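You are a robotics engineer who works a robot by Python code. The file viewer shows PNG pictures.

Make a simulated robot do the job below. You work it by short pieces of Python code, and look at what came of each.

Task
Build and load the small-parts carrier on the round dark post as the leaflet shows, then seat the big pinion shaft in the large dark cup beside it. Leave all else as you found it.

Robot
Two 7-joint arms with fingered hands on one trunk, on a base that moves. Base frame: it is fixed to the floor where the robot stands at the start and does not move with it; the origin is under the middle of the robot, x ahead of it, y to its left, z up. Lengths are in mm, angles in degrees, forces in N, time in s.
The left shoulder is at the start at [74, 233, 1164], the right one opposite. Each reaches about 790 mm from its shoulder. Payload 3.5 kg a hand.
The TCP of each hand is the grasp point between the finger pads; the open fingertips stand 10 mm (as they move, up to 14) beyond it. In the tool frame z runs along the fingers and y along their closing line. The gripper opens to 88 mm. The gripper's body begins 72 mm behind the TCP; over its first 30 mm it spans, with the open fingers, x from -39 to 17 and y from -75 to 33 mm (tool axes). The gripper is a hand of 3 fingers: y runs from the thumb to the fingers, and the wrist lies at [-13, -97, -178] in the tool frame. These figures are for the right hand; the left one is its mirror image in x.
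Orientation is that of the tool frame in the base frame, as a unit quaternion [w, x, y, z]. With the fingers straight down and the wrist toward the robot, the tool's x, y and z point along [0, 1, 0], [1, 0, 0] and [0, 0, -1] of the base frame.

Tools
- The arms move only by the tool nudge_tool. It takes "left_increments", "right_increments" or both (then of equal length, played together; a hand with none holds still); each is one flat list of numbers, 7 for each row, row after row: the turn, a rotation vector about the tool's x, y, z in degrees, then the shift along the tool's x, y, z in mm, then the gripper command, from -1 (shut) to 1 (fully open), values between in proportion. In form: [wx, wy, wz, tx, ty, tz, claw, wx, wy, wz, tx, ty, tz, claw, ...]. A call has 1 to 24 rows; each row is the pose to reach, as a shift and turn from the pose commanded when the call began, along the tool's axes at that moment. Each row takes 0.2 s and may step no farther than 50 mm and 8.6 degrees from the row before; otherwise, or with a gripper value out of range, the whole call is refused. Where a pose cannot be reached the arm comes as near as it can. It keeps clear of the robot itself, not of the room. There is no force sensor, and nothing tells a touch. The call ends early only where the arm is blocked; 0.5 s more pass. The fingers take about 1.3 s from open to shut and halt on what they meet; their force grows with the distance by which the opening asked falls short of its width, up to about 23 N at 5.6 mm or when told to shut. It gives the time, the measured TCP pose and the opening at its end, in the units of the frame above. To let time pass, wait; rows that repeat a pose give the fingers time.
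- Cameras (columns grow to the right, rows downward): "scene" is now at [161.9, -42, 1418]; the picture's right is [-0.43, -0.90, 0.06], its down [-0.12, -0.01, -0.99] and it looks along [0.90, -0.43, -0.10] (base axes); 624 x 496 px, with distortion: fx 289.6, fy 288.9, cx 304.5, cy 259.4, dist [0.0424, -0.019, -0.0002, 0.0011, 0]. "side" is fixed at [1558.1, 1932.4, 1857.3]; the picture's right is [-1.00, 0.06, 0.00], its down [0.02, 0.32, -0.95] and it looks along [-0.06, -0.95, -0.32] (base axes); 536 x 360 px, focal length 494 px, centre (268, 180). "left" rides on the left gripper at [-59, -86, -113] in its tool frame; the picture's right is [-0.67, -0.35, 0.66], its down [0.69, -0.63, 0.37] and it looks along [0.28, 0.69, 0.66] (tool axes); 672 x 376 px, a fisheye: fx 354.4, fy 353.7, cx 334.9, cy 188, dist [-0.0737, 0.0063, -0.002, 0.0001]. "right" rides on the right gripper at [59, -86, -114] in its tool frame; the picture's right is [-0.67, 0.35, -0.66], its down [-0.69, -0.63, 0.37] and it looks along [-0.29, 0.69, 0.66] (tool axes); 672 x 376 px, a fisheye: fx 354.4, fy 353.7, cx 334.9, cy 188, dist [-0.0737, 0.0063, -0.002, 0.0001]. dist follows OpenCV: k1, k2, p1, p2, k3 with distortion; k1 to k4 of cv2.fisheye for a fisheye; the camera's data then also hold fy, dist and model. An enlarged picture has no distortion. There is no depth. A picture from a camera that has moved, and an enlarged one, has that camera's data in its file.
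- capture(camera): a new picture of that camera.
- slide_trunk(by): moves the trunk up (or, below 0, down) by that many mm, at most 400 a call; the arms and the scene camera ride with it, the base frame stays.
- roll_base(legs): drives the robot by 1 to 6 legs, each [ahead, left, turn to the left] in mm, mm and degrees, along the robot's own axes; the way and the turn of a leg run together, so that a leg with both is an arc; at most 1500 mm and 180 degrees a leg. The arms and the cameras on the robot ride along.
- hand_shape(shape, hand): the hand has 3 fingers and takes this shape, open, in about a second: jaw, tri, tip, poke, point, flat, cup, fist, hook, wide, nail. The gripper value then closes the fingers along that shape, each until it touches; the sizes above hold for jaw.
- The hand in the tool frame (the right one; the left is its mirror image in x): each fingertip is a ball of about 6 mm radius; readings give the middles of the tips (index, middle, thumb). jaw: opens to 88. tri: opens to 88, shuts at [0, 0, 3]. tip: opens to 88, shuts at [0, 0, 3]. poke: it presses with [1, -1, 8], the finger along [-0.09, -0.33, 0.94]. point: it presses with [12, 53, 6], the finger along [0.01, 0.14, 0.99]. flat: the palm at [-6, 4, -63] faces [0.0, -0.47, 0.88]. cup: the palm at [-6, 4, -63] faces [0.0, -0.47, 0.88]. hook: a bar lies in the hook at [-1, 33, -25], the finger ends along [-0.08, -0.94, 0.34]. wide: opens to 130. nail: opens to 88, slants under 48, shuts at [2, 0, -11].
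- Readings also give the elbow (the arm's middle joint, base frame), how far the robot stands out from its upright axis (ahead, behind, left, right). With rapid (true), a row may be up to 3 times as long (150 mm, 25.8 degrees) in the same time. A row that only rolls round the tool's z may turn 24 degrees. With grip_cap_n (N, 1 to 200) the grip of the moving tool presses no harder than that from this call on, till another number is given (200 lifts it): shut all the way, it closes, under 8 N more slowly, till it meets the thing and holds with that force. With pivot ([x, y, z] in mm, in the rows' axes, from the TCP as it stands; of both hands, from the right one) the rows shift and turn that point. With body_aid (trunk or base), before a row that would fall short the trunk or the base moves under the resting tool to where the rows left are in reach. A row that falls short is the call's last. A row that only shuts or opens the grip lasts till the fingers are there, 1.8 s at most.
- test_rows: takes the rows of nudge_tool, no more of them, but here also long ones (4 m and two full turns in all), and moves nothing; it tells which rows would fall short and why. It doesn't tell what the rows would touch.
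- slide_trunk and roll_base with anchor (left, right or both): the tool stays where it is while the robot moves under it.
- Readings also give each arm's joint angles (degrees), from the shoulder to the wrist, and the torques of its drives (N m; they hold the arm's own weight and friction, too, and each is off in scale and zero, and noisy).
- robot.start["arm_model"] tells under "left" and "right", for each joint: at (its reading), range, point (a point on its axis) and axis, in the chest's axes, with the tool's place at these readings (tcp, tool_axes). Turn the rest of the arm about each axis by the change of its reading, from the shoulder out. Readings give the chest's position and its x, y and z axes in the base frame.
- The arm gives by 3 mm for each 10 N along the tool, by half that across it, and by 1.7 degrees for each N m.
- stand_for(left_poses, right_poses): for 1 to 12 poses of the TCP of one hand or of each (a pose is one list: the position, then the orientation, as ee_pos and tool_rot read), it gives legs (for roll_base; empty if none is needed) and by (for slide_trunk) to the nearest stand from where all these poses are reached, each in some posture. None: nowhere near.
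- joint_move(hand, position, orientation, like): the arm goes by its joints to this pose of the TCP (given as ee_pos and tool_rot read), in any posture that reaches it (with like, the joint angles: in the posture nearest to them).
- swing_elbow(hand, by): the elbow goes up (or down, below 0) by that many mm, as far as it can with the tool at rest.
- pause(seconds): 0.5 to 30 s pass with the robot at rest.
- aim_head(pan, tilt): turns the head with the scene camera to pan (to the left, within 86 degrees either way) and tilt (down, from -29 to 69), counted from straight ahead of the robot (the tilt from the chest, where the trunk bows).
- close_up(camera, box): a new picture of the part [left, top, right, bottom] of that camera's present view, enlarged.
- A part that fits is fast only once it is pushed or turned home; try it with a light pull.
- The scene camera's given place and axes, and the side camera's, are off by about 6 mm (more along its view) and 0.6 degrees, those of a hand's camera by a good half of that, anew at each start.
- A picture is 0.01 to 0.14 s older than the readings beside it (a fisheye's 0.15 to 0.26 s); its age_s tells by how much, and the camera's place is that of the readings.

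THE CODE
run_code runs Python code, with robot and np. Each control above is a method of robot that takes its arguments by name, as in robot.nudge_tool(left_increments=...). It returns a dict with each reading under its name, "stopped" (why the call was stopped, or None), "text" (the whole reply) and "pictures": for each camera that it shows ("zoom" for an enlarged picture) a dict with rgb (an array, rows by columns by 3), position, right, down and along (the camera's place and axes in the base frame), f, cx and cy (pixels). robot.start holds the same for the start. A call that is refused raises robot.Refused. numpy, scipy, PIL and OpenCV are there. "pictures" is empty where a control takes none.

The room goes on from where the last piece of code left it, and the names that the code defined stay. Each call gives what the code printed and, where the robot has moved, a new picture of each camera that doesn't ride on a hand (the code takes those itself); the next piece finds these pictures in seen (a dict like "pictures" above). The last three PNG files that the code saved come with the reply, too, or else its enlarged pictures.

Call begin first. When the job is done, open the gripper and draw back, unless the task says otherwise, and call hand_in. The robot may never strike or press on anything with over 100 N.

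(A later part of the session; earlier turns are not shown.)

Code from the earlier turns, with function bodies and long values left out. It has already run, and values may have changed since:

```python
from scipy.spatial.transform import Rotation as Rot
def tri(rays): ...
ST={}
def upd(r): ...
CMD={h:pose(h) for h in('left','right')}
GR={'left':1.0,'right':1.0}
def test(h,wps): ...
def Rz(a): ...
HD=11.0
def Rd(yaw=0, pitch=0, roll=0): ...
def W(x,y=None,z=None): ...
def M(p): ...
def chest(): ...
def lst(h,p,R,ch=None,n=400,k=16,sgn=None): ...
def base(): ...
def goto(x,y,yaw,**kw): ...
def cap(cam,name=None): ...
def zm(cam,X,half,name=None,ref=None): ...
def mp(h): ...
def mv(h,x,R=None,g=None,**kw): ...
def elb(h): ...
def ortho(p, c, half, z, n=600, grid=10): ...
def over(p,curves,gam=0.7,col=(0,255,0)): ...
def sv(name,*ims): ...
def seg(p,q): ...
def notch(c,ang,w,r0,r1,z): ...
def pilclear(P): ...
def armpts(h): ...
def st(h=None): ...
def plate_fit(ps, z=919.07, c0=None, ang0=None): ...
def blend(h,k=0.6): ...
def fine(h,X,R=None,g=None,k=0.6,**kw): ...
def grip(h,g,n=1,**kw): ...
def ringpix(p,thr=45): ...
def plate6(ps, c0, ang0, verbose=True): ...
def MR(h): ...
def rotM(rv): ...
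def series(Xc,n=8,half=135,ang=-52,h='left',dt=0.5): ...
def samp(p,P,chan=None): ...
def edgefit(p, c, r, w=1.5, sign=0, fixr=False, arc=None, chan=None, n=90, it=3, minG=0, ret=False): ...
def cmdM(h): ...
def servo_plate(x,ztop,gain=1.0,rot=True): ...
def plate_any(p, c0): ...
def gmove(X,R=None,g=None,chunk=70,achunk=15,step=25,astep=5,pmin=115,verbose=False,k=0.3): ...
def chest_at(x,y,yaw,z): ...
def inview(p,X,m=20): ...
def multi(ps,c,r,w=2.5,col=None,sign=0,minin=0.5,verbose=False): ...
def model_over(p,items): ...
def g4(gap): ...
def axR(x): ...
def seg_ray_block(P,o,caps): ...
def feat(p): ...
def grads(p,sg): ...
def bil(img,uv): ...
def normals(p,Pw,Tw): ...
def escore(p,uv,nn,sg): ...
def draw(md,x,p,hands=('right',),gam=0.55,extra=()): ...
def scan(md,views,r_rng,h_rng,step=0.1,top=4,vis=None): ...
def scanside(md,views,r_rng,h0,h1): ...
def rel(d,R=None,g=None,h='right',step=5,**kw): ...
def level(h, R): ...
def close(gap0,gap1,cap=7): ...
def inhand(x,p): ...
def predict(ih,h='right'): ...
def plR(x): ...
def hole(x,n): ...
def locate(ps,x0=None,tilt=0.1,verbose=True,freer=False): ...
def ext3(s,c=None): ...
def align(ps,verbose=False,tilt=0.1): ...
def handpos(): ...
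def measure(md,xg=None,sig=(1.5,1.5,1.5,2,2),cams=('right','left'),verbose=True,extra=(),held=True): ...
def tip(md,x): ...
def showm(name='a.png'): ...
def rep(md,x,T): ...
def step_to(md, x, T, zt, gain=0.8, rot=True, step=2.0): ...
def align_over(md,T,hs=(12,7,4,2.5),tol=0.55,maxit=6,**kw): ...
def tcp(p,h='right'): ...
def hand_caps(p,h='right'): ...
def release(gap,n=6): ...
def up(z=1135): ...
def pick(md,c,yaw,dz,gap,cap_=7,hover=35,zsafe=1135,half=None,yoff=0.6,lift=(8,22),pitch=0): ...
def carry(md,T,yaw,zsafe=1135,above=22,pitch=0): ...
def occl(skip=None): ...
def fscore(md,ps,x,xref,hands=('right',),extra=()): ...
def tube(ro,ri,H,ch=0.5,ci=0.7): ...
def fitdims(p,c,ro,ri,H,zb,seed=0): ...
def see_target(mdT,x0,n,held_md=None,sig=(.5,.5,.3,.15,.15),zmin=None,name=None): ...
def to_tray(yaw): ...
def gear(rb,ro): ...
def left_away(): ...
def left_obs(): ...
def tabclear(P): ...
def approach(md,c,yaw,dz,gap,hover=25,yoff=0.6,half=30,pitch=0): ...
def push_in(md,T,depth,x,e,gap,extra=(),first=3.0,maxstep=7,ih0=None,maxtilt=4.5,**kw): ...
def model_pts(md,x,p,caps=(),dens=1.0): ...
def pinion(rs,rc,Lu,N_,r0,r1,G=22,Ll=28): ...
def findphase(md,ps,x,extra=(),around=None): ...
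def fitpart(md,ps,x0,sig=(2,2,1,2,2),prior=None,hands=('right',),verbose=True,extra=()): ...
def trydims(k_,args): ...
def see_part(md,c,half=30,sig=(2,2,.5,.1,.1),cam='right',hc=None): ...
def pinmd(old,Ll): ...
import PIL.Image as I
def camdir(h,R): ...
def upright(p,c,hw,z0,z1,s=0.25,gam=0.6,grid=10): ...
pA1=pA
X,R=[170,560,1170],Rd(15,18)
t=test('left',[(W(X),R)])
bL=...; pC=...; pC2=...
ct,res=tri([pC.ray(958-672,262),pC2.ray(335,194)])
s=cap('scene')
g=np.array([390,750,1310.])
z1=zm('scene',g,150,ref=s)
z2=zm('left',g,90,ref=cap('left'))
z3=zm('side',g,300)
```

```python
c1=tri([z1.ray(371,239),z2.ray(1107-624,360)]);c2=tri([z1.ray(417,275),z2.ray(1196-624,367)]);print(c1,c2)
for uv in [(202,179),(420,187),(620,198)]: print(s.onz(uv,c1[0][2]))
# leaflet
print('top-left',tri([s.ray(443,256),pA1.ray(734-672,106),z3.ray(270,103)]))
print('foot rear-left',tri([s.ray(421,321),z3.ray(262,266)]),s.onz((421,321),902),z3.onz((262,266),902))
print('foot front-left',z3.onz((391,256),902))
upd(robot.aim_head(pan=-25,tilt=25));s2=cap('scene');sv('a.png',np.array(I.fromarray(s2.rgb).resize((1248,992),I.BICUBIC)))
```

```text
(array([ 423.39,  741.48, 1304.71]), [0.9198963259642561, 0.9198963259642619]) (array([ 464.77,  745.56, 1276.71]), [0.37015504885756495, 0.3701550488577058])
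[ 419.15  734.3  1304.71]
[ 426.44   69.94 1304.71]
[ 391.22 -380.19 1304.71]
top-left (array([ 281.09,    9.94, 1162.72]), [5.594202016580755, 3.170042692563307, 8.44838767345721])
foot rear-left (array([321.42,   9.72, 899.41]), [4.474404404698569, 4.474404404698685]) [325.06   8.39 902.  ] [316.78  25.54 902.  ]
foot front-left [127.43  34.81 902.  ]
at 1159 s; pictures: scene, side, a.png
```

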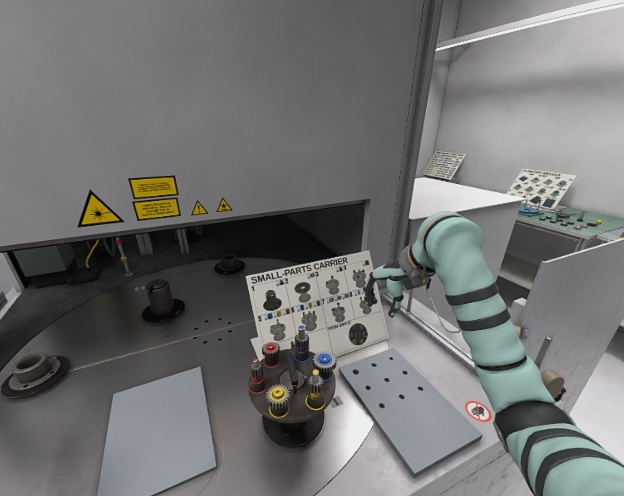

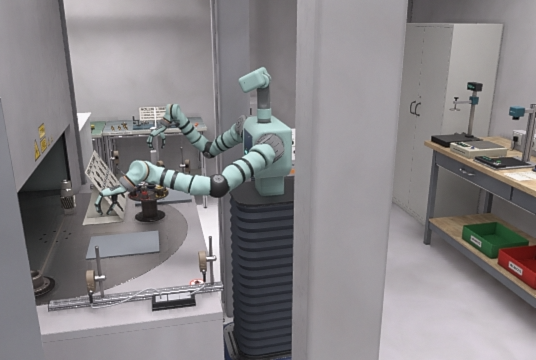

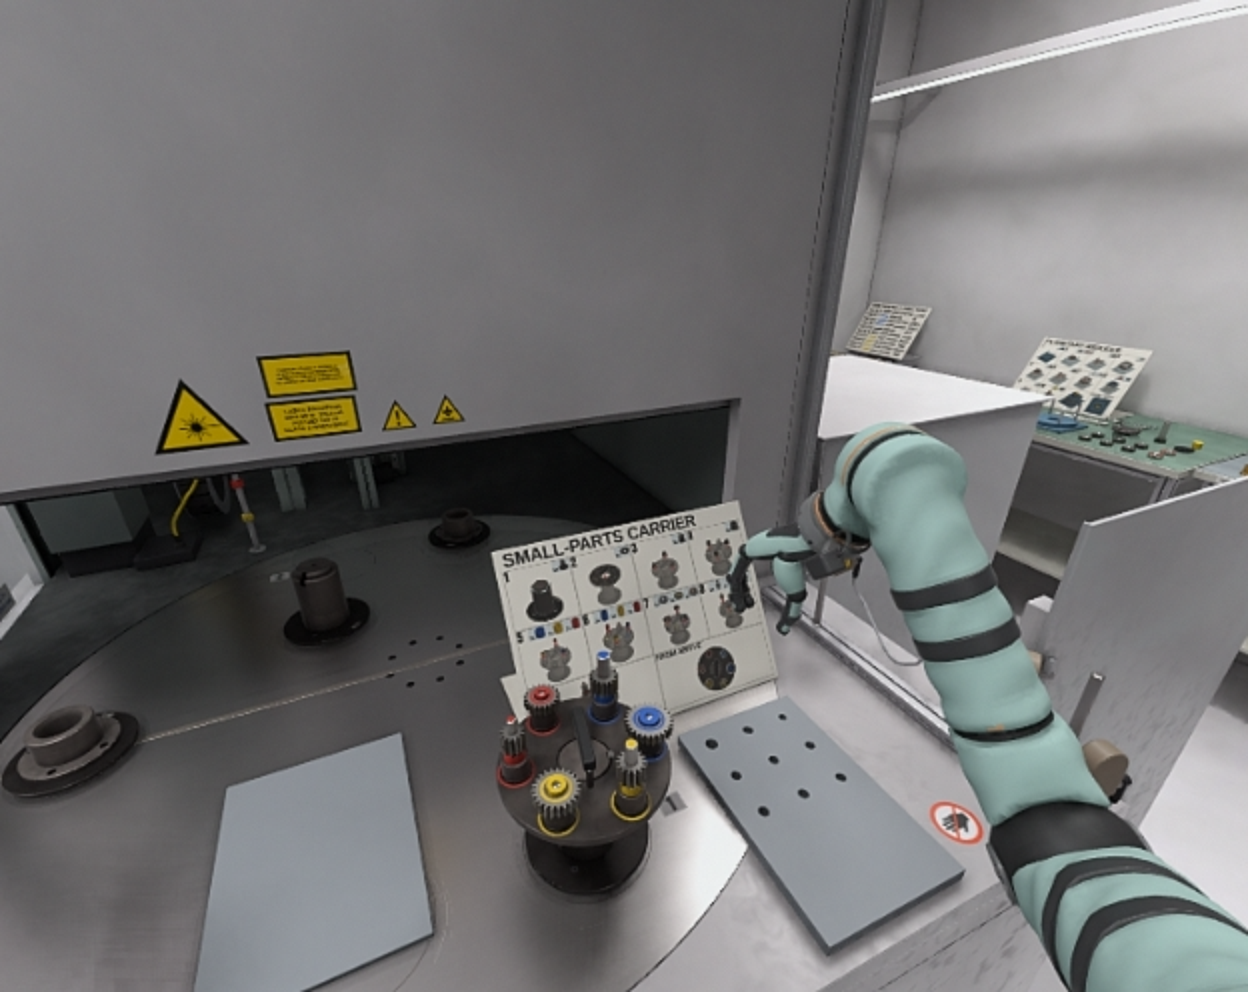

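```python
ims=[];BP=[]
for pan in (0,60,-60):
    upd(robot.aim_head(pan=pan,tilt=69));q=cap('scene');BP.append(q);ims.append((255*(q.rgb/255.)**.6).astype(np.uint8))
sv('a.png',*ims)
print(base())
```

```text
[-528.81  208.63    0.  ]
at 1164 s; pictures: scene, side, a.png
```

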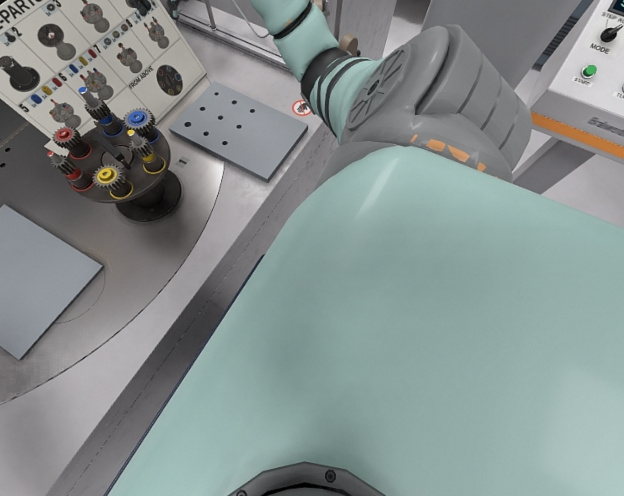

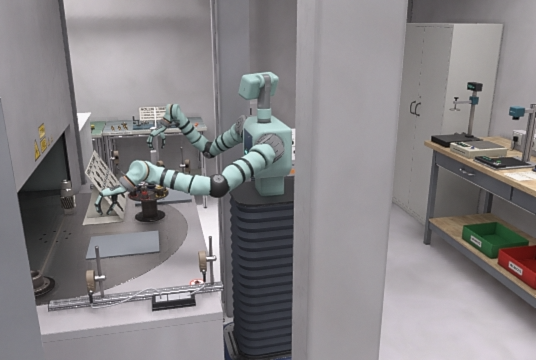

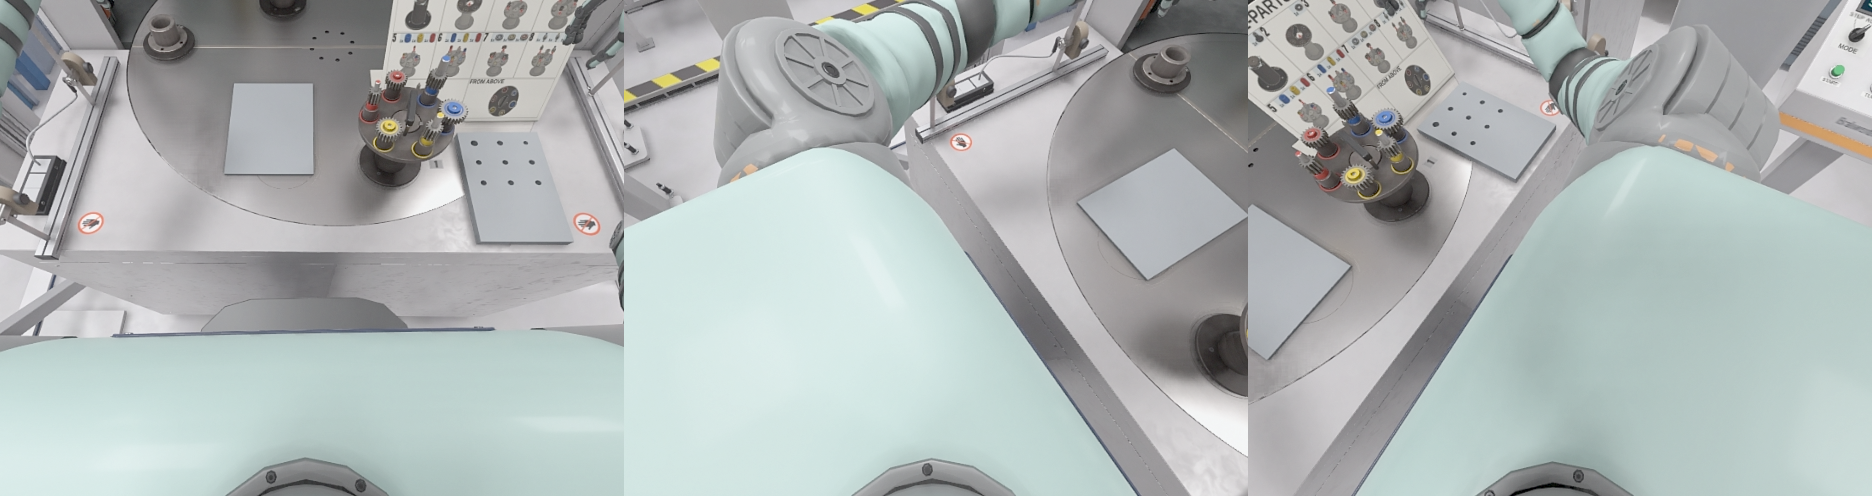

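```python
upd(robot.aim_head(pan=0,tilt=45))
wps=[([20,620,1170],Rd(-15,10)),([-150,640,1150],Rd(-50,0)),([-330,620,1080],Rd(-100,-15))]
t=test('left',[(W(X),R) for X,R in wps]);print(t,camdir('left',wps[-1][1]))
if 'every row' in t:
    for X,R in wps:
        blend('left',.4);mv('left',X,R,step=30);st('left')
    upd(robot.pause(seconds=.5));bB=cap('left');zS=zm('side',[-450,400,250],500)
    sv('a.png',np.array(I.fromarray((255*(bB.rgb/255.)**.6).astype(np.uint8)).resize((1344,752),I.BICUBIC)));sv('b.png',(255*(zS.rgb/255.)**.6).astype(np.uint8))
```

```text
every row is in reach
left fingertips at the last pose, as now bent (base frame): [[1555.0, 146.0, 1072.0], [1569.0, 145.0, 1072.0], [1560.0, 171.0, 1079.0]] [ 0.19 -0.54 -0.82]
left [  18.4  623.1 1169.9] err [-1.6  3.1 -0.1] rerr [0.1 0.2 0. ] gap 12.9 elb [-379.  717. 1269.] q [ 34.  71. -19.  90.  93. -66.  20.] 
left [-152.4  643.6 1148. ] err [-2.4  3.6 -2. ] rerr [-0.3 -0.3  0.3] gap 12.9 elb [-495.  750. 1301.] q [ -3.  85.   7. 102. 133. -78. -21.] 
left [-332.3  620.2 1078.7] err [-2.3  0.2 -1.3] rerr [ 0.1  0.1 -0.1] gap 12.9 elb [-587.  743. 1285.] q [ -36.   77.   28.  129.  133. -103.  -47.]
at 1173 s; pictures: scene, side, a.png, b.png
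```

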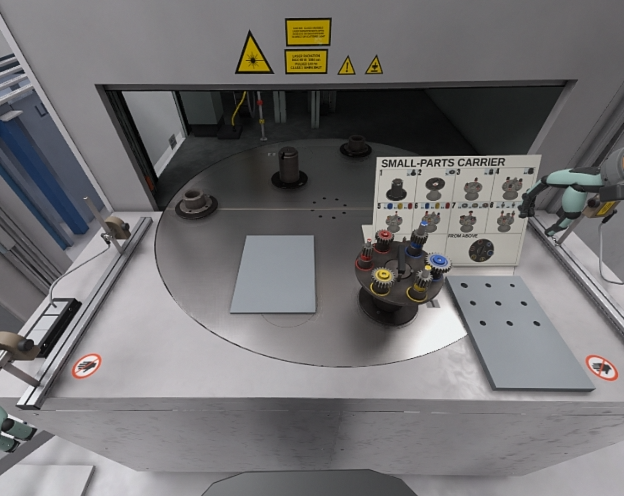

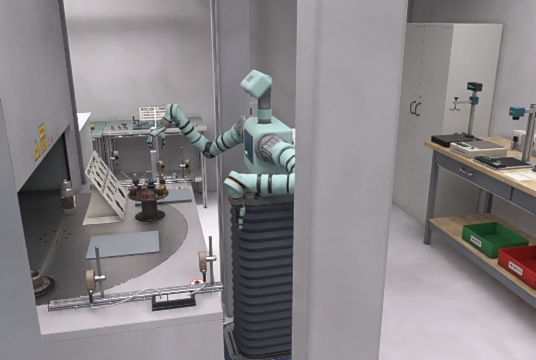

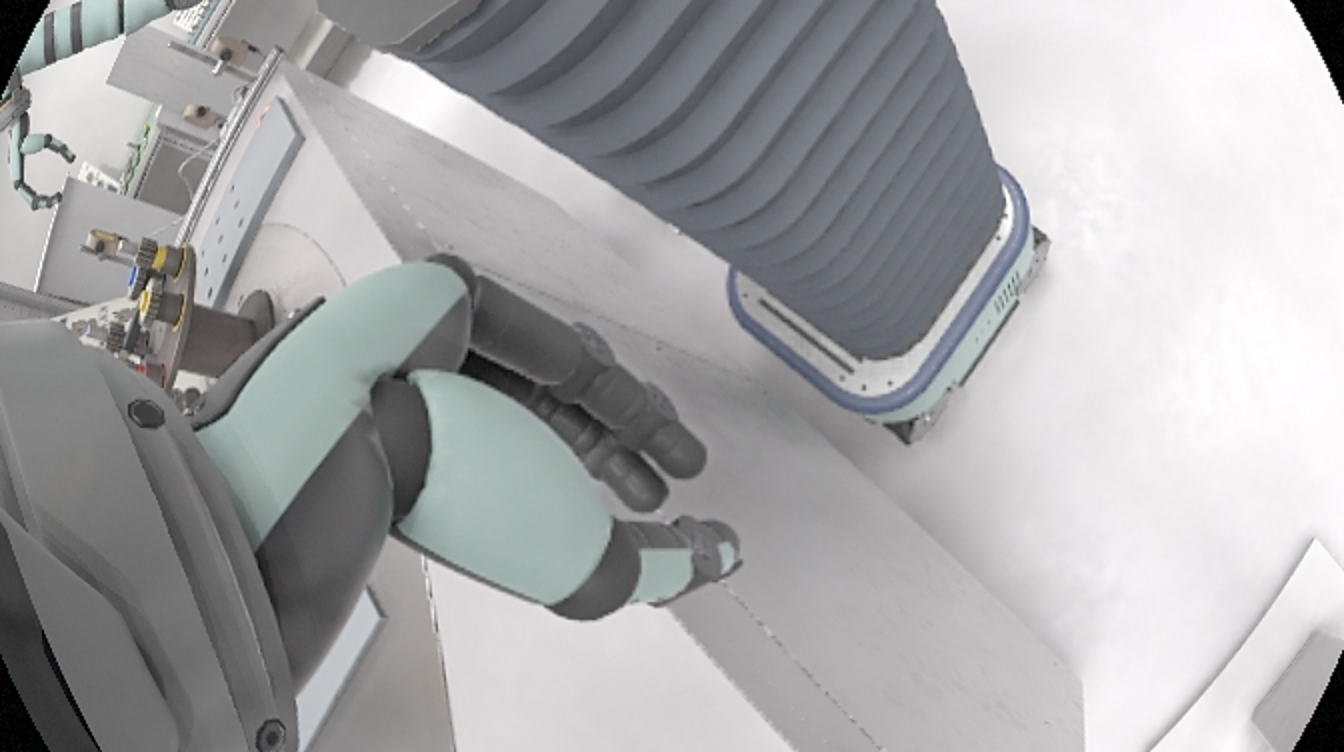

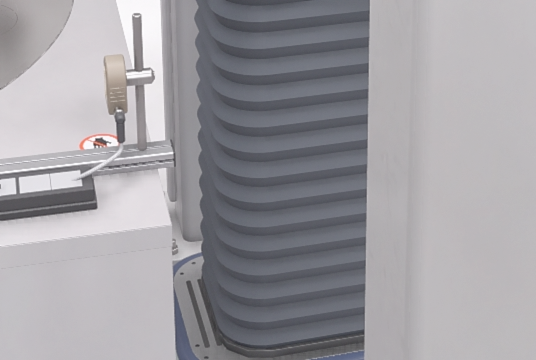

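```python
zB=zm('left',[-500,250,150],420,ref=bB)
sv('a.png',ortho(zB,[-500,250],400,0,n=800,grid=50),ortho(zB,[-500,250],400,250,n=800,grid=50))
print(zB.ext()[0]);sv('b.png',(255*(zB.rgb/255.)**.7).astype(np.uint8))
```

```text
[-385.09  687.2  1216.91]
at 1173 s; pictures: a.png, b.png
```

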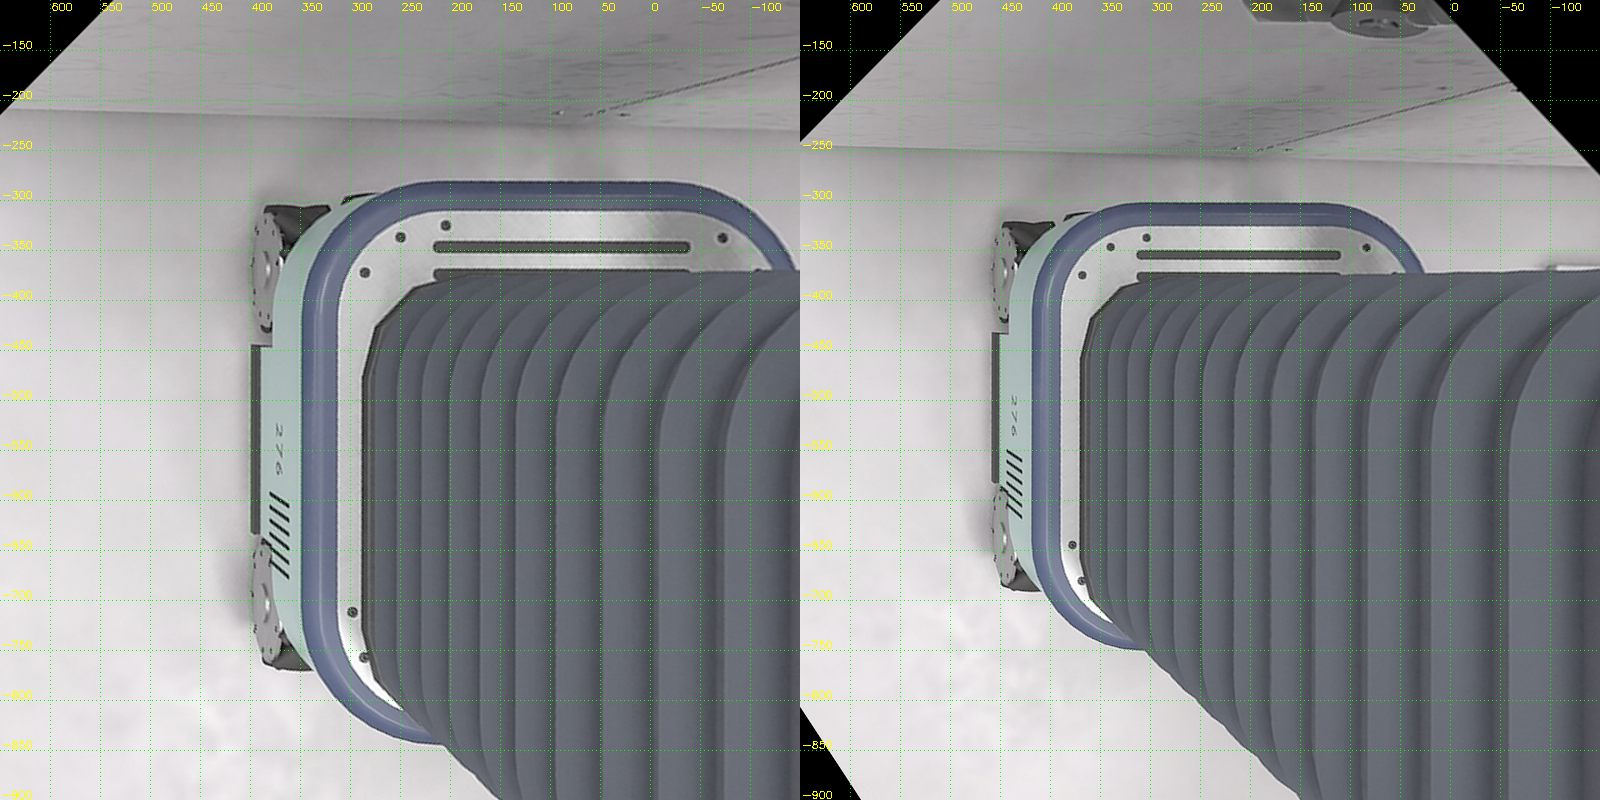

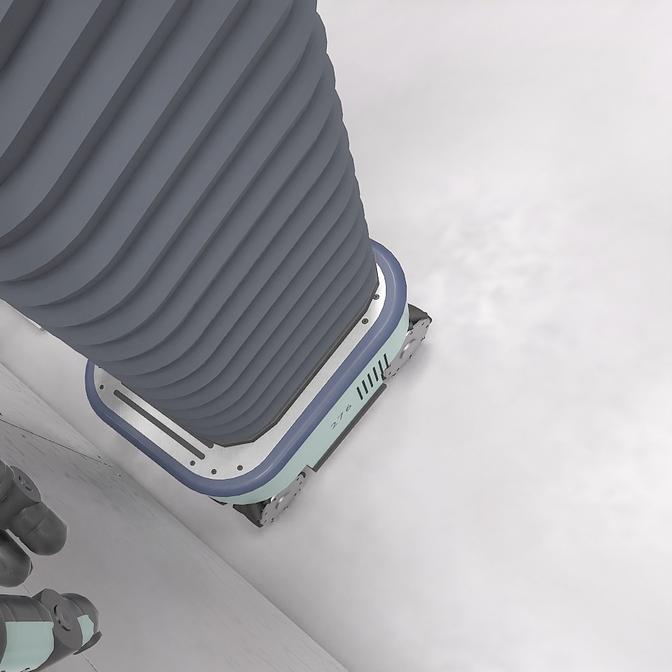

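```python
t,R=mp('right');zh=zm('side',t+[-60,0,100],260)
sv('a.png',upright(zh,t,220,1170,1490,s=0.4,grid=20,gam=0.8));print(t)
upd(robot.aim_head(pan=-25,tilt=55));q=cap('scene')
sv('b.png',ortho(q,[-400,-300],400,10,n=700,grid=50),ortho(BP[0],[-100,200],750,899,n=700,grid=100))
for uv in [(60,250),(200,252),(400,252),(560,253)]: print(BP[0].onz(uv,899))
```

```text
[ -59.58 -185.44 1214.2 ]
[-214.21  747.47  899.  ]
[-225.08  439.94  899.  ]
[-234.41   -6.32  899.  ]
[-244.36 -350.8   899.  ]
at 1175 s; pictures: scene, side, a.png, b.png
```

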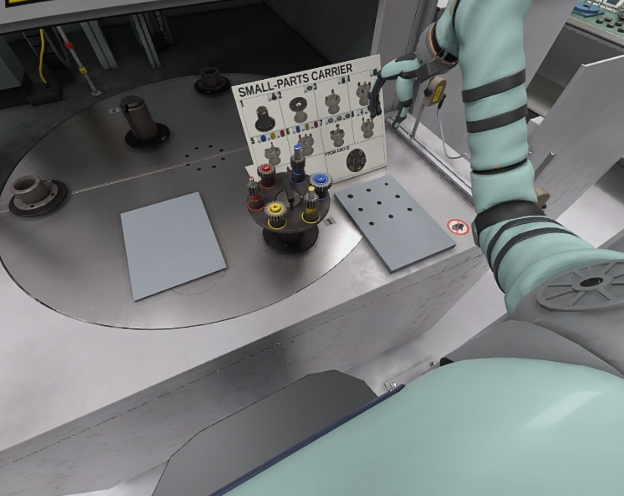

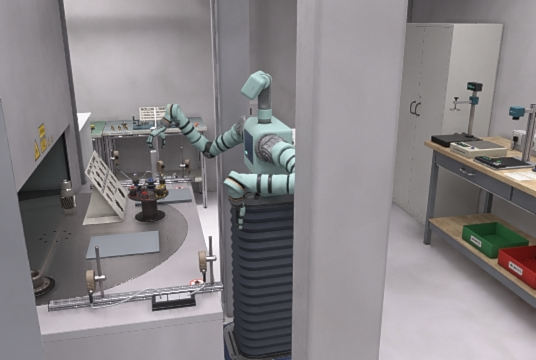

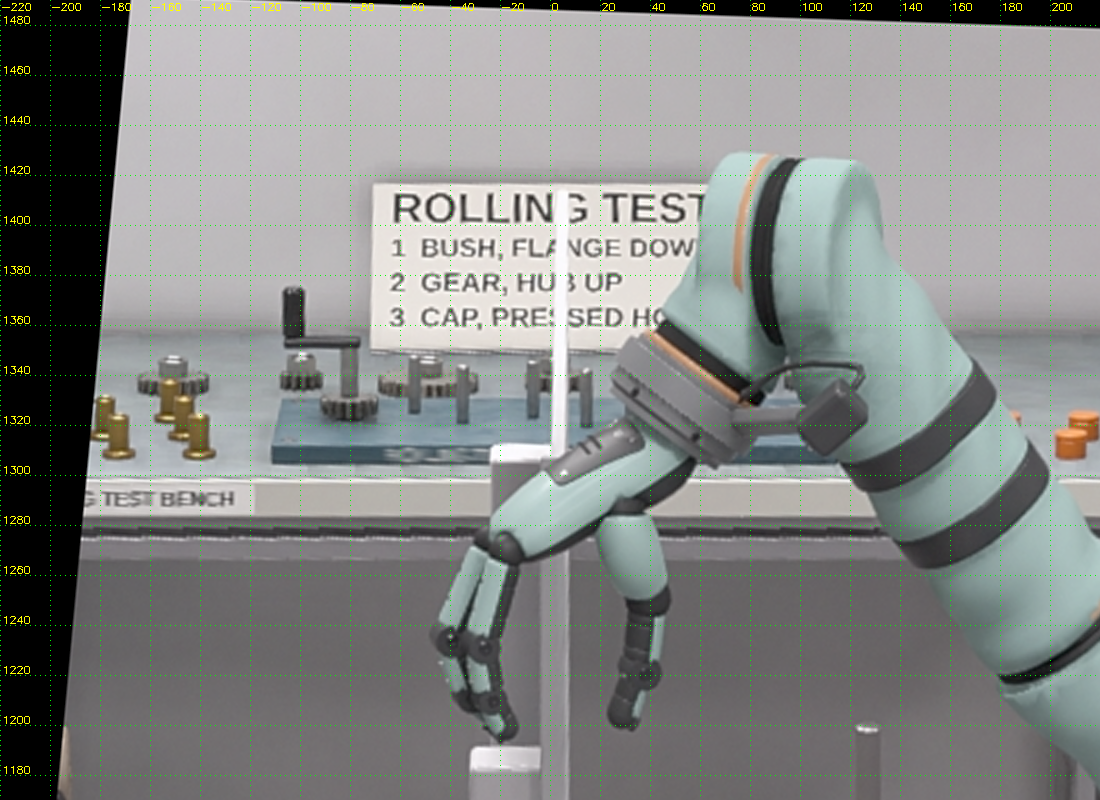

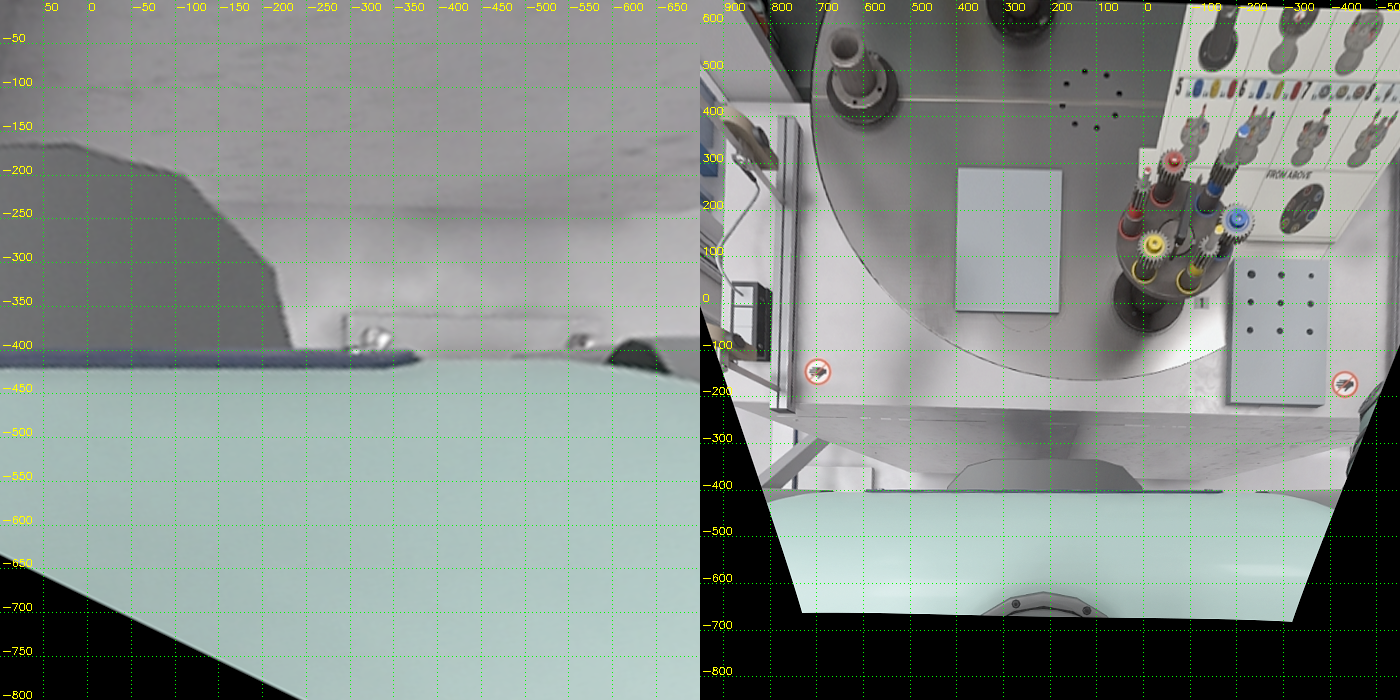

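```python
wps=[([-270,560,1120],Rd(-55,5)),([-210,470,1150],Rd(-20,20))]
t=test('left',[(W(X),R) for X,R in wps]);print(t)
if 'every row' in t:
    for X,R in wps:
        blend('left',.4);mv('left',X,R,step=30);st('left')
    upd(robot.swing_elbow(hand='left',by=-200.));st('left')
gmove([-120,-130,1230],Rd(-10,15),verbose=True)
print(ST['stands out'])
```

```text
left hand would fall short: row 2 (row 2: joint 4 at its end (1 is at the shoulder); short by 41.0 mm and 14.0 degrees; the last pose is in reach with the trunk moved by -250.0 mm; with body_aid the robot looks for a place from which the rows are in reach)
left fingertips at the last pose, as now bent (base frame): [[1721.0, 24.0, 1151.0], [1724.0, 38.0, 1151.0], [1697.0, 33.0, 1142.0]]
[ -90. -160. 1223.] [-362. -227. 1152.] [  27.   43.   17.  122.   93. -135.   66.] pil 148 tab 263
[-120. -130. 1230.] [-382. -233. 1139.] [  22.   43.   14.  137.   87. -138.   84.] pil 138 tab 265
[454.0, 256.0, 599.0, 518.0]
at 1177 s; pictures: scene, side
```

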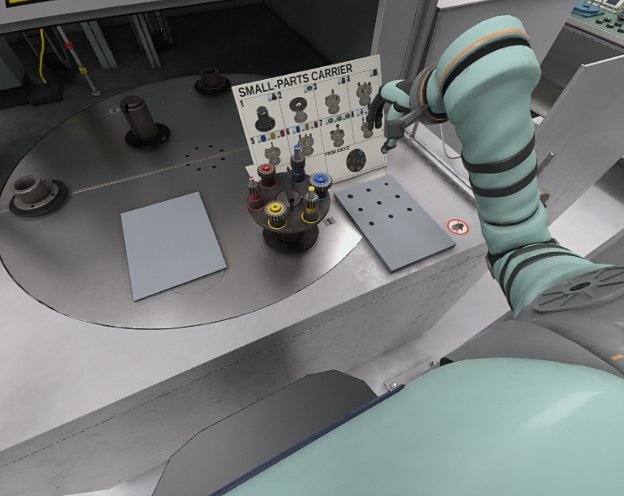

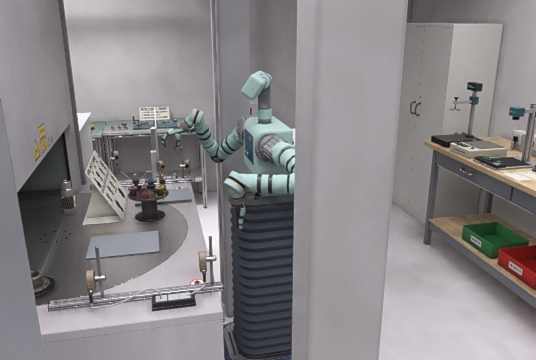

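```python
goto(-620,280,0);st()
def RB(x,y,z): 
    b=base();return np.r_[b[:2],0]+Rz(b[2])@np.array([x,y,z],float)
wps=[(RB(230,370,1020),Rd(-55,10)),(RB(270,320,990),Rd(-20,30))]
t=test('left',[(W(X),R) for X,R in wps]);print(t)
if 'every row' in t:
    for X,R in wps:
        blend('left',.4);mv('left',X,R,step=30);st('left')
    upd(robot.swing_elbow(hand='left',by=-200.));st('left')
print(ST['stands out'])
```

```text
base [-618.77  281.95   -0.1 ] None
left [-429.7  694.3 1078.1] err [0. 0. 0.] rerr [-0.  0. -0.] gap 12.9 elb [-683.  815. 1286.] q [ -36.   76.   28.  129.  133. -103.  -47.] 
right [-216.6  -54.  1230.2] err [0. 0. 0.] rerr [0. 0. 0.] gap 37.5 elb [-476. -160. 1142.] q [  22.   43.   13.  137.   86. -138.   84.] pil 211
every row is in reach
left fingertips at the last pose, as now bent (base frame): [[1563.0, 125.0, 993.0], [1566.0, 139.0, 994.0], [1542.0, 134.0, 980.0]]
left [-385.   650.5 1019.4] err [ 3.1 -1.  -0.6] rerr [ 0.1  0.1 -0.2] gap 12.9 elb [-739.  755. 1174.] q [-34.  51.  22. 123. 118. -78. -36.] 
left [-346.5  597.7  990.7] err [ 1.7 -3.8  0.7] rerr [0.3 0.3 0.2] gap 12.9 elb [-779.  588. 1081.] q [-36.  13.  18. 131.  84. -54. -36.] 
left [-346.3  598.4  990.6] err [ 1.9 -3.1  0.6] rerr [ 0.1 -0.2  0.1] gap 12.9 elb [-751.  521. 1058.] q [-31.  -1.  27. 131.  88. -71. -39.] 
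[454.0, 263.0, 446.0, 518.0]
at 1184 s; pictures: scene, side
```

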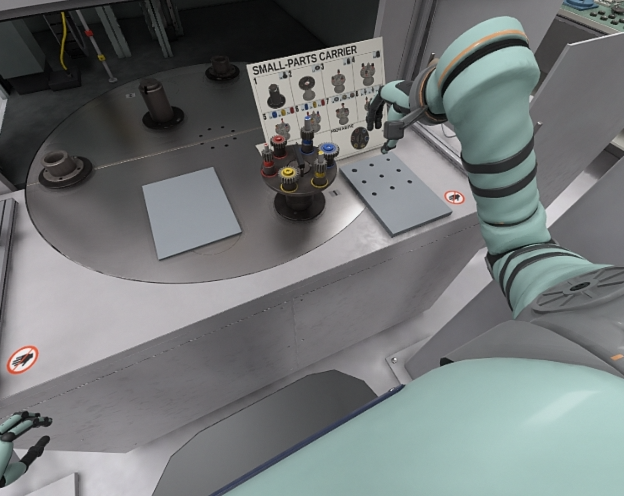

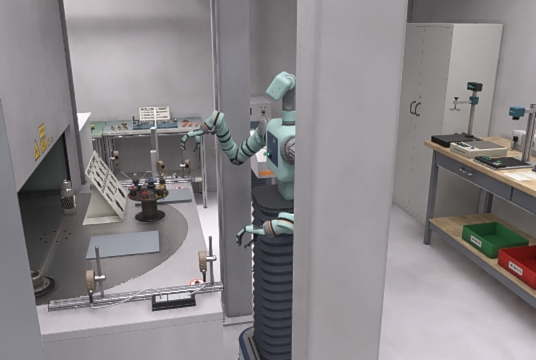

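```python
goto(-620,280,88.45);upd(robot.aim_head(pan=-80,tilt=40));st()
print(ST['stands out'],ST['chest position'],M(ST['chest position']))
```

```text
base [-624.6   282.88   89.6 ] None
left [-934.5  558.9  990.5] err [0.4 0.2 0.1] rerr [-0. -0.  0.] gap 12.9 elb [-863.  155. 1057.] q [-31.  -1.  27. 131.  88. -71. -39.] 
right [-277.5  686.2 1228.2] err [ 0.3 -1.5 -0.4] rerr [-0. -0.  0.] gap 37.5 elb [-180.  425. 1144.] q [  22.   43.   14.  137.   86. -138.   84.] pil 662
[454.0, 261.0, 446.0, 519.0] [1346.9, -259.3, 1325.9] [-622.05  254.06 1325.9 ]
at 1189 s; pictures: scene, side
```

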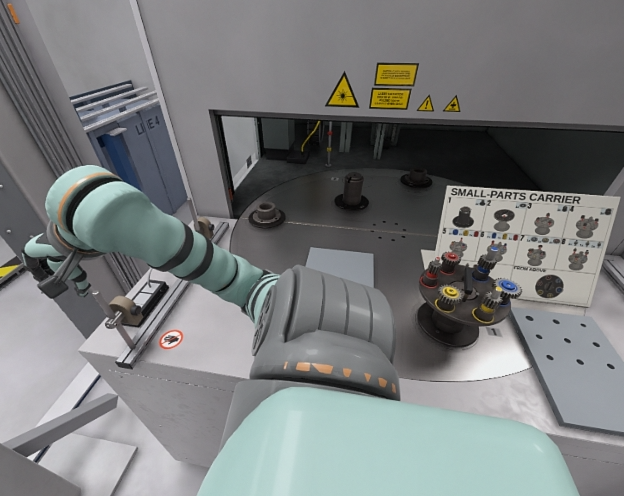

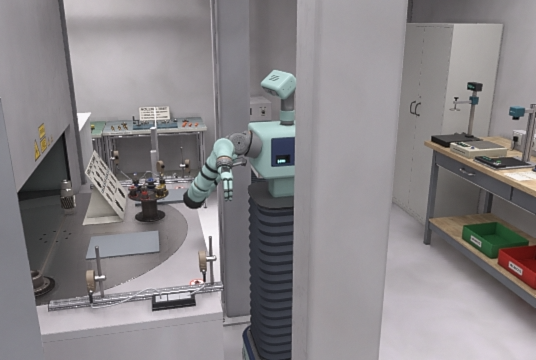

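```python
def ch_at(x,y,yaw,dz=0):
    b=base();cp,cR=chest();rel_=Rz(-b[2])@(M(cp)-np.r_[b[:2],0]);Rr=Rz(-HD-b[2])@cR
    return W(np.r_[x,y,dz]+Rz(yaw)@rel_),Rz(HD+yaw)@Rr
print('grasp');lst('right',W([398,-160,1054]),Rd(-30),ch_at(-467,30,88.45),sgn=-1)
print('grasp0');lst('right',W([398,-160,1054]),Rd(-15),ch_at(-467,30,88.45),sgn=-1,k=8)
print('cup');lst('right',W([440,593,1128]),Rd(0),ch_at(-452,570,88.45),sgn=-1)
print('mid');lst('right',W([200,300,1150]),Rd(0),chest(),sgn=-1)
```

```text
grasp
[-14.  56. 108.  47.  13. -81.  37.] [  35.  -44. 1188.] [ 308. -123. 1232.]
[-21.  54.  98.  47.  25. -82.  45.] [  28.  -69. 1191.] [ 308. -123. 1232.]
[-23.  54.  96.  47.  27. -82.  46.] [  27.  -74. 1193.] [ 308. -123. 1232.]
[-28.  54.  89.  47.  35. -81.  51.] [  24.  -91. 1199.] [ 308. -123. 1232.]
[ -0.  62. 129.  47. -13. -75.  22.] [  51.    2. 1204.] [ 308. -123. 1232.]
[-31.  54.  84.  47.  40. -80.  54.] [  22. -102. 1206.] [ 308. -123. 1232.]
[-37.  55.  75.  47.  49. -77.  59.] [  21. -118. 1221.] [ 308. -123. 1232.]
[  8.  68. 144.  46. -33. -67.  11.] [  62.   26. 1230.] [ 308. -123. 1232.]
[  8.  68. 144.  46. -33. -67.  11.] [  62.   26. 1230.] [ 308. -123. 1232.]
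[-49.  59.  59.  47.  65. -69.  66.] [  22. -139. 1257.] [ 308. -123. 1232.]
[-53.  61.  53.  47.  71. -66.  68.] [  24. -142. 1272.] [ 308. -123. 1232.]
[ 166.  127.   63.   31. -129.  -33.   13.] [  60.  -16. 1332.] [ 308. -123. 1232.]
[   8.   96. -144.   46. -113.  -33.   -2.] [  77.   12. 1338.] [ 308. -123. 1232.]
[ 147.  126.  103.   30. -161.  -30.   23.] [  58.  -30. 1340.] [ 308. -123. 1232.]
[   1.   98. -131.   47. -122.  -30.    1.] [  76.    4. 1345.] [ 308. -123. 1232.]
[ -28.  100.  -89.   47. -148.  -25.   13.] [  73.  -18. 1360.] [ 308. -123. 1232.]
grasp0
[-19.  55. 108.  47.  27. -79.  21.] [  29.  -64. 1190.] [ 301. -147. 1232.]
[-26.  53.  98.  47.  38. -78.  27.] [  22.  -89. 1194.] [ 301. -147. 1232.]
[ -4.  62. 132.  46.  -1. -76.   4.] [  49.  -12. 1205.] [ 301. -147. 1232.]
[  3.  67. 144.  46. -15. -72.  -5.] [  59.    7. 1223.] [ 301. -147. 1232.]
[-42.  54.  74.  47.  60. -69.  39.] [  14. -134. 1228.] [ 301. -147. 1232.]
[-61.  64.  43.  46.  90. -49.  46.] [  22. -153. 1300.] [ 301. -147. 1232.]
[   3.   94. -144.   46.  -86.  -41.  -30.] [  77.    3. 1330.] [ 301. -147. 1232.]
[ 131.  130.  133.   29. -160.  -30.   -4.] [  51.  -54. 1338.] [ 301. -147. 1232.]
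[ -48.   98.  -65.   47. -128.  -26.  -22.] [  69.  -41. 1363.] [ 301. -147. 1232.]
cup
[  4.  63.  87.  52.  27. -93.  28.] [  71.  577. 1214.] [ 343.  580. 1306.]
[  1.  63.  84.  52.  30. -92.  30.] [  71.  568. 1214.] [ 343.  580. 1306.]
[ -2.  63.  82.  52.  35. -92.  33.] [  71.  557. 1215.] [ 343.  580. 1306.]
[ -6.  64.  78.  52.  40. -92.  36.] [  72.  545. 1218.] [ 343.  580. 1306.]
[ 16.  63.  97.  52.  10. -91.  18.] [  71.  614. 1221.] [ 343.  580. 1306.]
[-10.  64.  75.  52.  45. -90.  39.] [  72.  532. 1223.] [ 343.  580. 1306.]
[ 20.  63. 101.  52.   4. -89.  14.] [  71.  626. 1226.] [ 343.  580. 1306.]
[ 24.  64. 104.  52.  -2. -87.  10.] [  71.  638. 1233.] [ 343.  580. 1306.]
[ 27.  65. 107.  52.  -7. -86.   7.] [  71.  645. 1239.] [ 343.  580. 1306.]
[ 31.  66. 110.  52. -13. -83.   4.] [  72.  655. 1249.] [ 343.  580. 1306.]
[-30.  71.  57.  51.  68. -79.  49.] [  75.  484. 1267.] [ 343.  580. 1306.]
[ 49.  72. 126.  51. -42. -70. -12.] [  74.  681. 1301.] [ 343.  580. 1306.]
[-47.  79.  44.  50.  86. -65.  53.] [  78.  470. 1319.] [ 343.  580. 1306.]
[-50.  81.  42.  50.  89. -63.  53.] [  78.  471. 1327.] [ 343.  580. 1306.]
[-53.  83.  39.  50.  94. -59.  53.] [  79.  473. 1339.] [ 343.  580. 1306.]
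[ 131.  135. -144.   45.   94.  -56.   45.] [  71.  499. 1345.] [ 343.  580. 1306.]
[ 68.  83. 141.  50. -77. -51. -22.] [  77.  673. 1362.] [ 343.  580. 1306.]
[  72.  114. -144.   49.  156.  -30.   24.] [  78.  554. 1414.] [ 343.  580. 1306.]
mid
[   0.   51.   90.   81.   39. -116.   39.] [-130.  287. 1160.] [ 103.  287. 1328.]
[  -4.   51.   87.   81.   43. -116.   42.] [-130.  270. 1161.] [ 103.  287. 1328.]
[  -9.   51.   85.   80.   48. -115.   47.] [-130.  248. 1164.] [ 103.  287. 1328.]
[  18.   52.   99.   80.   19. -112.   21.] [-129.  357. 1174.] [ 103.  287. 1328.]
[  23.   53.  101.   80.   12. -110.   15.] [-129.  376. 1184.] [ 103.  287. 1328.]
[  27.   54.  103.   80.    8. -108.   11.] [-129.  389. 1192.] [ 103.  287. 1328.]
[  32.   55.  106.   80.    0. -104.    5.] [-129.  407. 1207.] [ 103.  287. 1328.]
[ 41.  57. 110.  80. -10. -98.  -4.] [-128.  429. 1233.] [ 103.  287. 1328.]
[-59.  65.  62.  79.  80. -81.  69.] [-127.  117. 1306.] [ 103.  287. 1328.]
[-63.  66.  61.  79.  81. -77.  70.] [-127.  115. 1321.] [ 103.  287. 1328.]
[ 67.  66. 119.  79. -40. -75. -29.] [-126.  461. 1330.] [ 103.  287. 1328.]
[ 80.  72. 122.  79. -54. -62. -38.] [-125.  454. 1379.] [ 103.  287. 1328.]
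[102.  80. 122.  78. -74. -44. -48.] [-124.  421. 1441.] [ 103.  287. 1328.]
[ -49.  133.  -66.   80. -102.  -27.  -43.] [-132.  361. 1475.] [ 103.  287. 1328.]
[  29.  130. -104.   80.  135.  -19.   43.] [-131.  245. 1488.] [ 103.  287. 1328.]
[ 13. 129. -96.  80. 158. -15.  24.] [-131.  269. 1493.] [ 103.  287. 1328.]
[  -8.  129.  -85.   80. -161.  -14.   -9.] [-131.  299. 1494.] [ 103.  287. 1328.]
at 1189 s; pictures: none, as the robot has not moved
```

```python
def clear2(P):
    pts=np.concatenate([P[i]+(P[i+1]-P[i])*np.linspace(0,1,25)[:,None] for i in range(1,6)])
    dl=np.sqrt((pts[:,0]-281)**2+np.maximum(np.maximum(pts[:,1]-15,-430-pts[:,1]),0)**2+(pts[:,2]-1163)**2).min()
    xf=403+0.027*pts[:,1]
    dh=np.hypot(np.maximum(xf-pts[:,0],0),np.maximum(1304-pts[:,2],0)).min()
    return tabclear(P),dl,dh
def hmove(X,R=None,g=None,chunk=60,achunk=15,step=15,astep=4,k=0.3,verbose=True,tmin=72,lmin=55,**kw):
    h='right';R=CMD[h][1] if R is None else R;g=GR[h] if g is None else g
    p0,R0=cmdM(h),CMD[h][1];rv=Rot.from_matrix(R0.T@R).as_rotvec();X=np.array(X,float)
    t=test(h,[(W(X),R)])
    if 'every row' not in t: raise RuntimeError(t)
    n=max(1,int(np.ceil(max(np.linalg.norm(X-p0)/chunk,np.degrees(np.linalg.norm(rv))/achunk))))
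    for i in range(1,n+1):
        if k and i>1: blend(h,k)
        r=mv(h,p0+(X-p0)*i/n,R0@Rot.from_rotvec(rv*i/n).as_matrix(),g,step=step,astep=astep,**kw)
        c=clear2(armpts(h))
        if verbose: print(mp(h)[0].round(0),'elb',elb(h).round(0),np.round(ST['right_joint angles']),'carrier %.0f leaflet %.0f lintel %.0f'%c,'chest z %.0f'%ST['chest position'][2],'gap',ST['right_finger_gap'])
        if r['stopped'] or 'out of reach' in r['text']: raise RuntimeError('hmove: '+str(r['stopped'])+r['text'][-500:])
        if c[0]<tmin or c[1]<lmin or c[2]<50: raise RuntimeError('hmove clearance %s'%(c,))
hmove([-80,620,1230],Rd(45,10),step=25,chunk=100,achunk=25)
hmove([90,540,1210],Rd(10,0),step=25,chunk=100,achunk=25)
```

```text
[-213.  665. 1227.] elb [-144.  383. 1160.] [  15.   51.   21.  136.   88. -137.   89.] carrier 261 leaflet 561 lintel 576 chest z 1327 gap 37.5
[-145.  641. 1229.] elb [-131.  353. 1169.] [   9.   54.   29.  131.   89. -138.   91.] carrier 271 leaflet 529 lintel 556 chest z 1327 gap 37.5
[ -80.  618. 1229.] elb [-127.  335. 1173.] [   6.   55.   35.  125.   86. -141.   92.] carrier 272 leaflet 517 lintel 539 chest z 1327 gap 37.5
[   2.  581. 1220.] elb [-110.  309. 1190.] [  -0.   60.   42.  113.   85. -140.   97.] carrier 270 leaflet 488 lintel 476 chest z 1326 gap 37.5
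[  88.  540. 1210.] elb [-102.  310. 1209.] [   1.   63.   45.   95.   77. -139.   96.] carrier 278 leaflet 484 lintel 389 chest z 1327 gap 37.5
at 1196 s; pictures: scene, side
```

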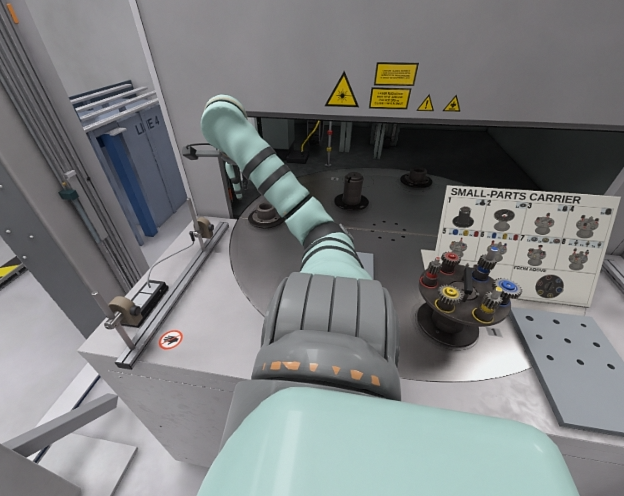

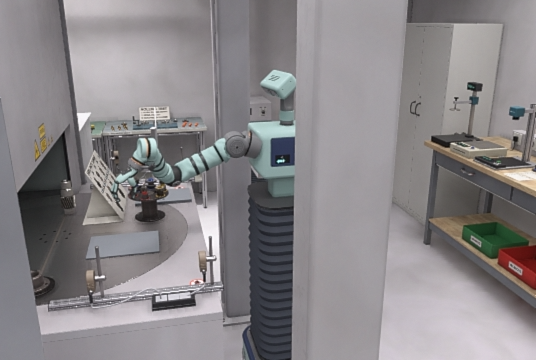

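```python
upd(robot.swing_elbow(hand='right',by=35.));st('right')
wps=[(RB(350,220,1020),Rd(50,12)),(RB(420,40,1040),Rd(15,-10))]
t=test('left',[(W(X),R) for X,R in wps]);print(t)
if 'every row' in t:
    for X,R in wps:
        blend('left',.4);mv('left',X,R,step=30);st('left')
    upd(robot.pause(seconds=.5));bB=cap('left');b=base()
    zB=zm('left',[b[0]+200,b[1]+150,100],420,ref=bB)
    sv('a.png',(255*(bB.rgb/255.)**.7).astype(np.uint8),ortho(zB,[b[0]+200,b[1]+150],300,60,n=600,grid=50))
```

```text
right [  89.2  539.9 1209.1] err [-0.8 -0.1 -0.9] rerr [-0.2  0.1 -0.1] gap 37.5 elb [ -92.  284. 1242.] q [  -8.   69.   43.   94.   81. -130.   98.] pil 649
every row is in reach
left fingertips at the last pose, as now bent (base frame): [[1234.0, 175.0, 1035.0], [1229.0, 188.0, 1034.0], [1209.0, 168.0, 1039.0]]
left [-840.1  637.1 1021.4] err [2.1 2.7 1.4] rerr [-0.1 -0.1  0.1] gap 12.9 elb [-976.  290. 1049.] q [ -6.  22.   4. 130.  75. -92.   3.] 
left [-663.9  701.  1037.9] err [-2.3 -2.2 -2.1] rerr [ 0.1  0.3 -0.2] gap 12.9 elb [-911.  507. 1109.] q [  37.   16.  -27.  100.   88. -118.   16.]
at 1202 s; pictures: scene, side, a.png
```

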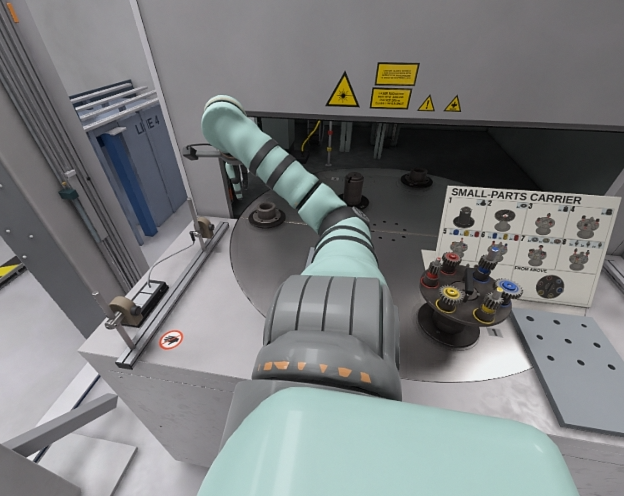

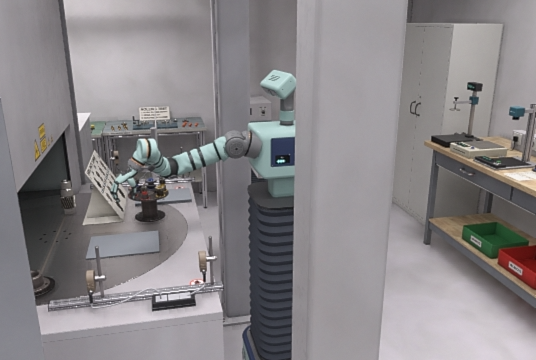

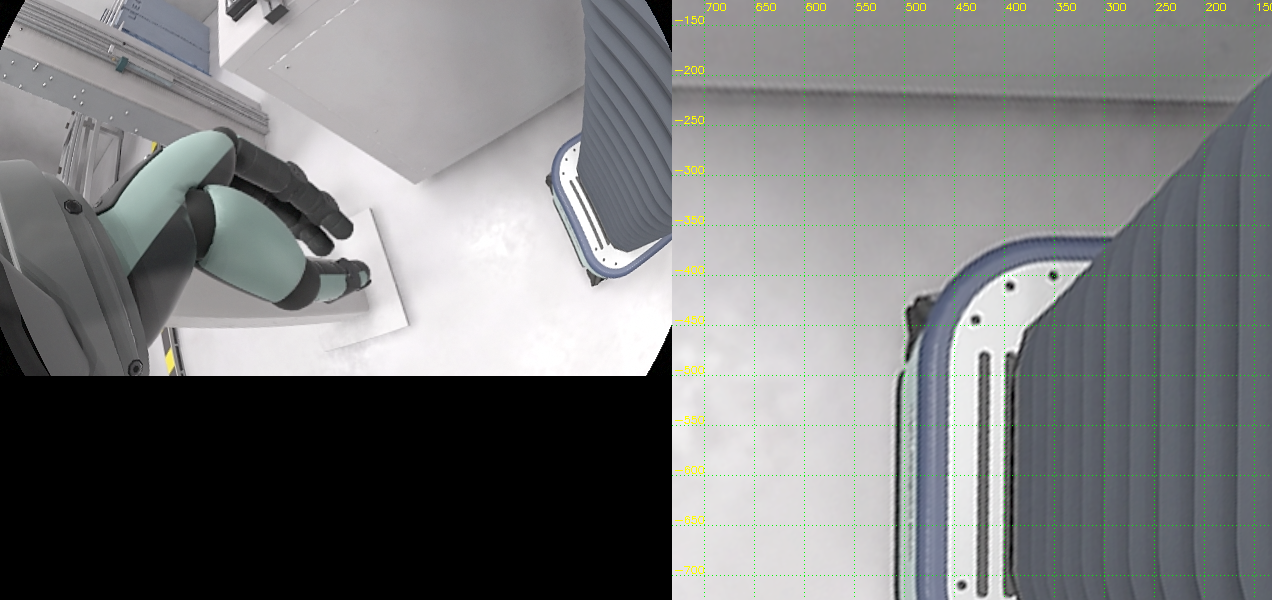

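```python
goto(-520,60,88.45);st('right');print(clear2(armpts('right')))
upd(robot.pause(seconds=.5));bB=cap('left');b=base()
zB=zm('left',[b[0]+200,b[1]+150,100],420,ref=bB)
sv('a.png',(255*(bB.rgb/255.)**.7).astype(np.uint8),ortho(zB,[b[0]+200,b[1]+150],300,60,n=600,grid=50))
```

```text
base [-520.53   48.41   88.4 ] None
right [ 199.2  293.2 1208.2] err [0. 0. 0.] rerr [-0. -0.  0.] gap 37.5 elb [  12.   43. 1239.] q [  -8.   69.   43.   94.   82. -131.   98.] pil 436
(np.float64(131.53764170431833), np.float64(266.0564982699682), np.float64(272.40456302254273))
at 1205 s; pictures: scene, side, a.png
```

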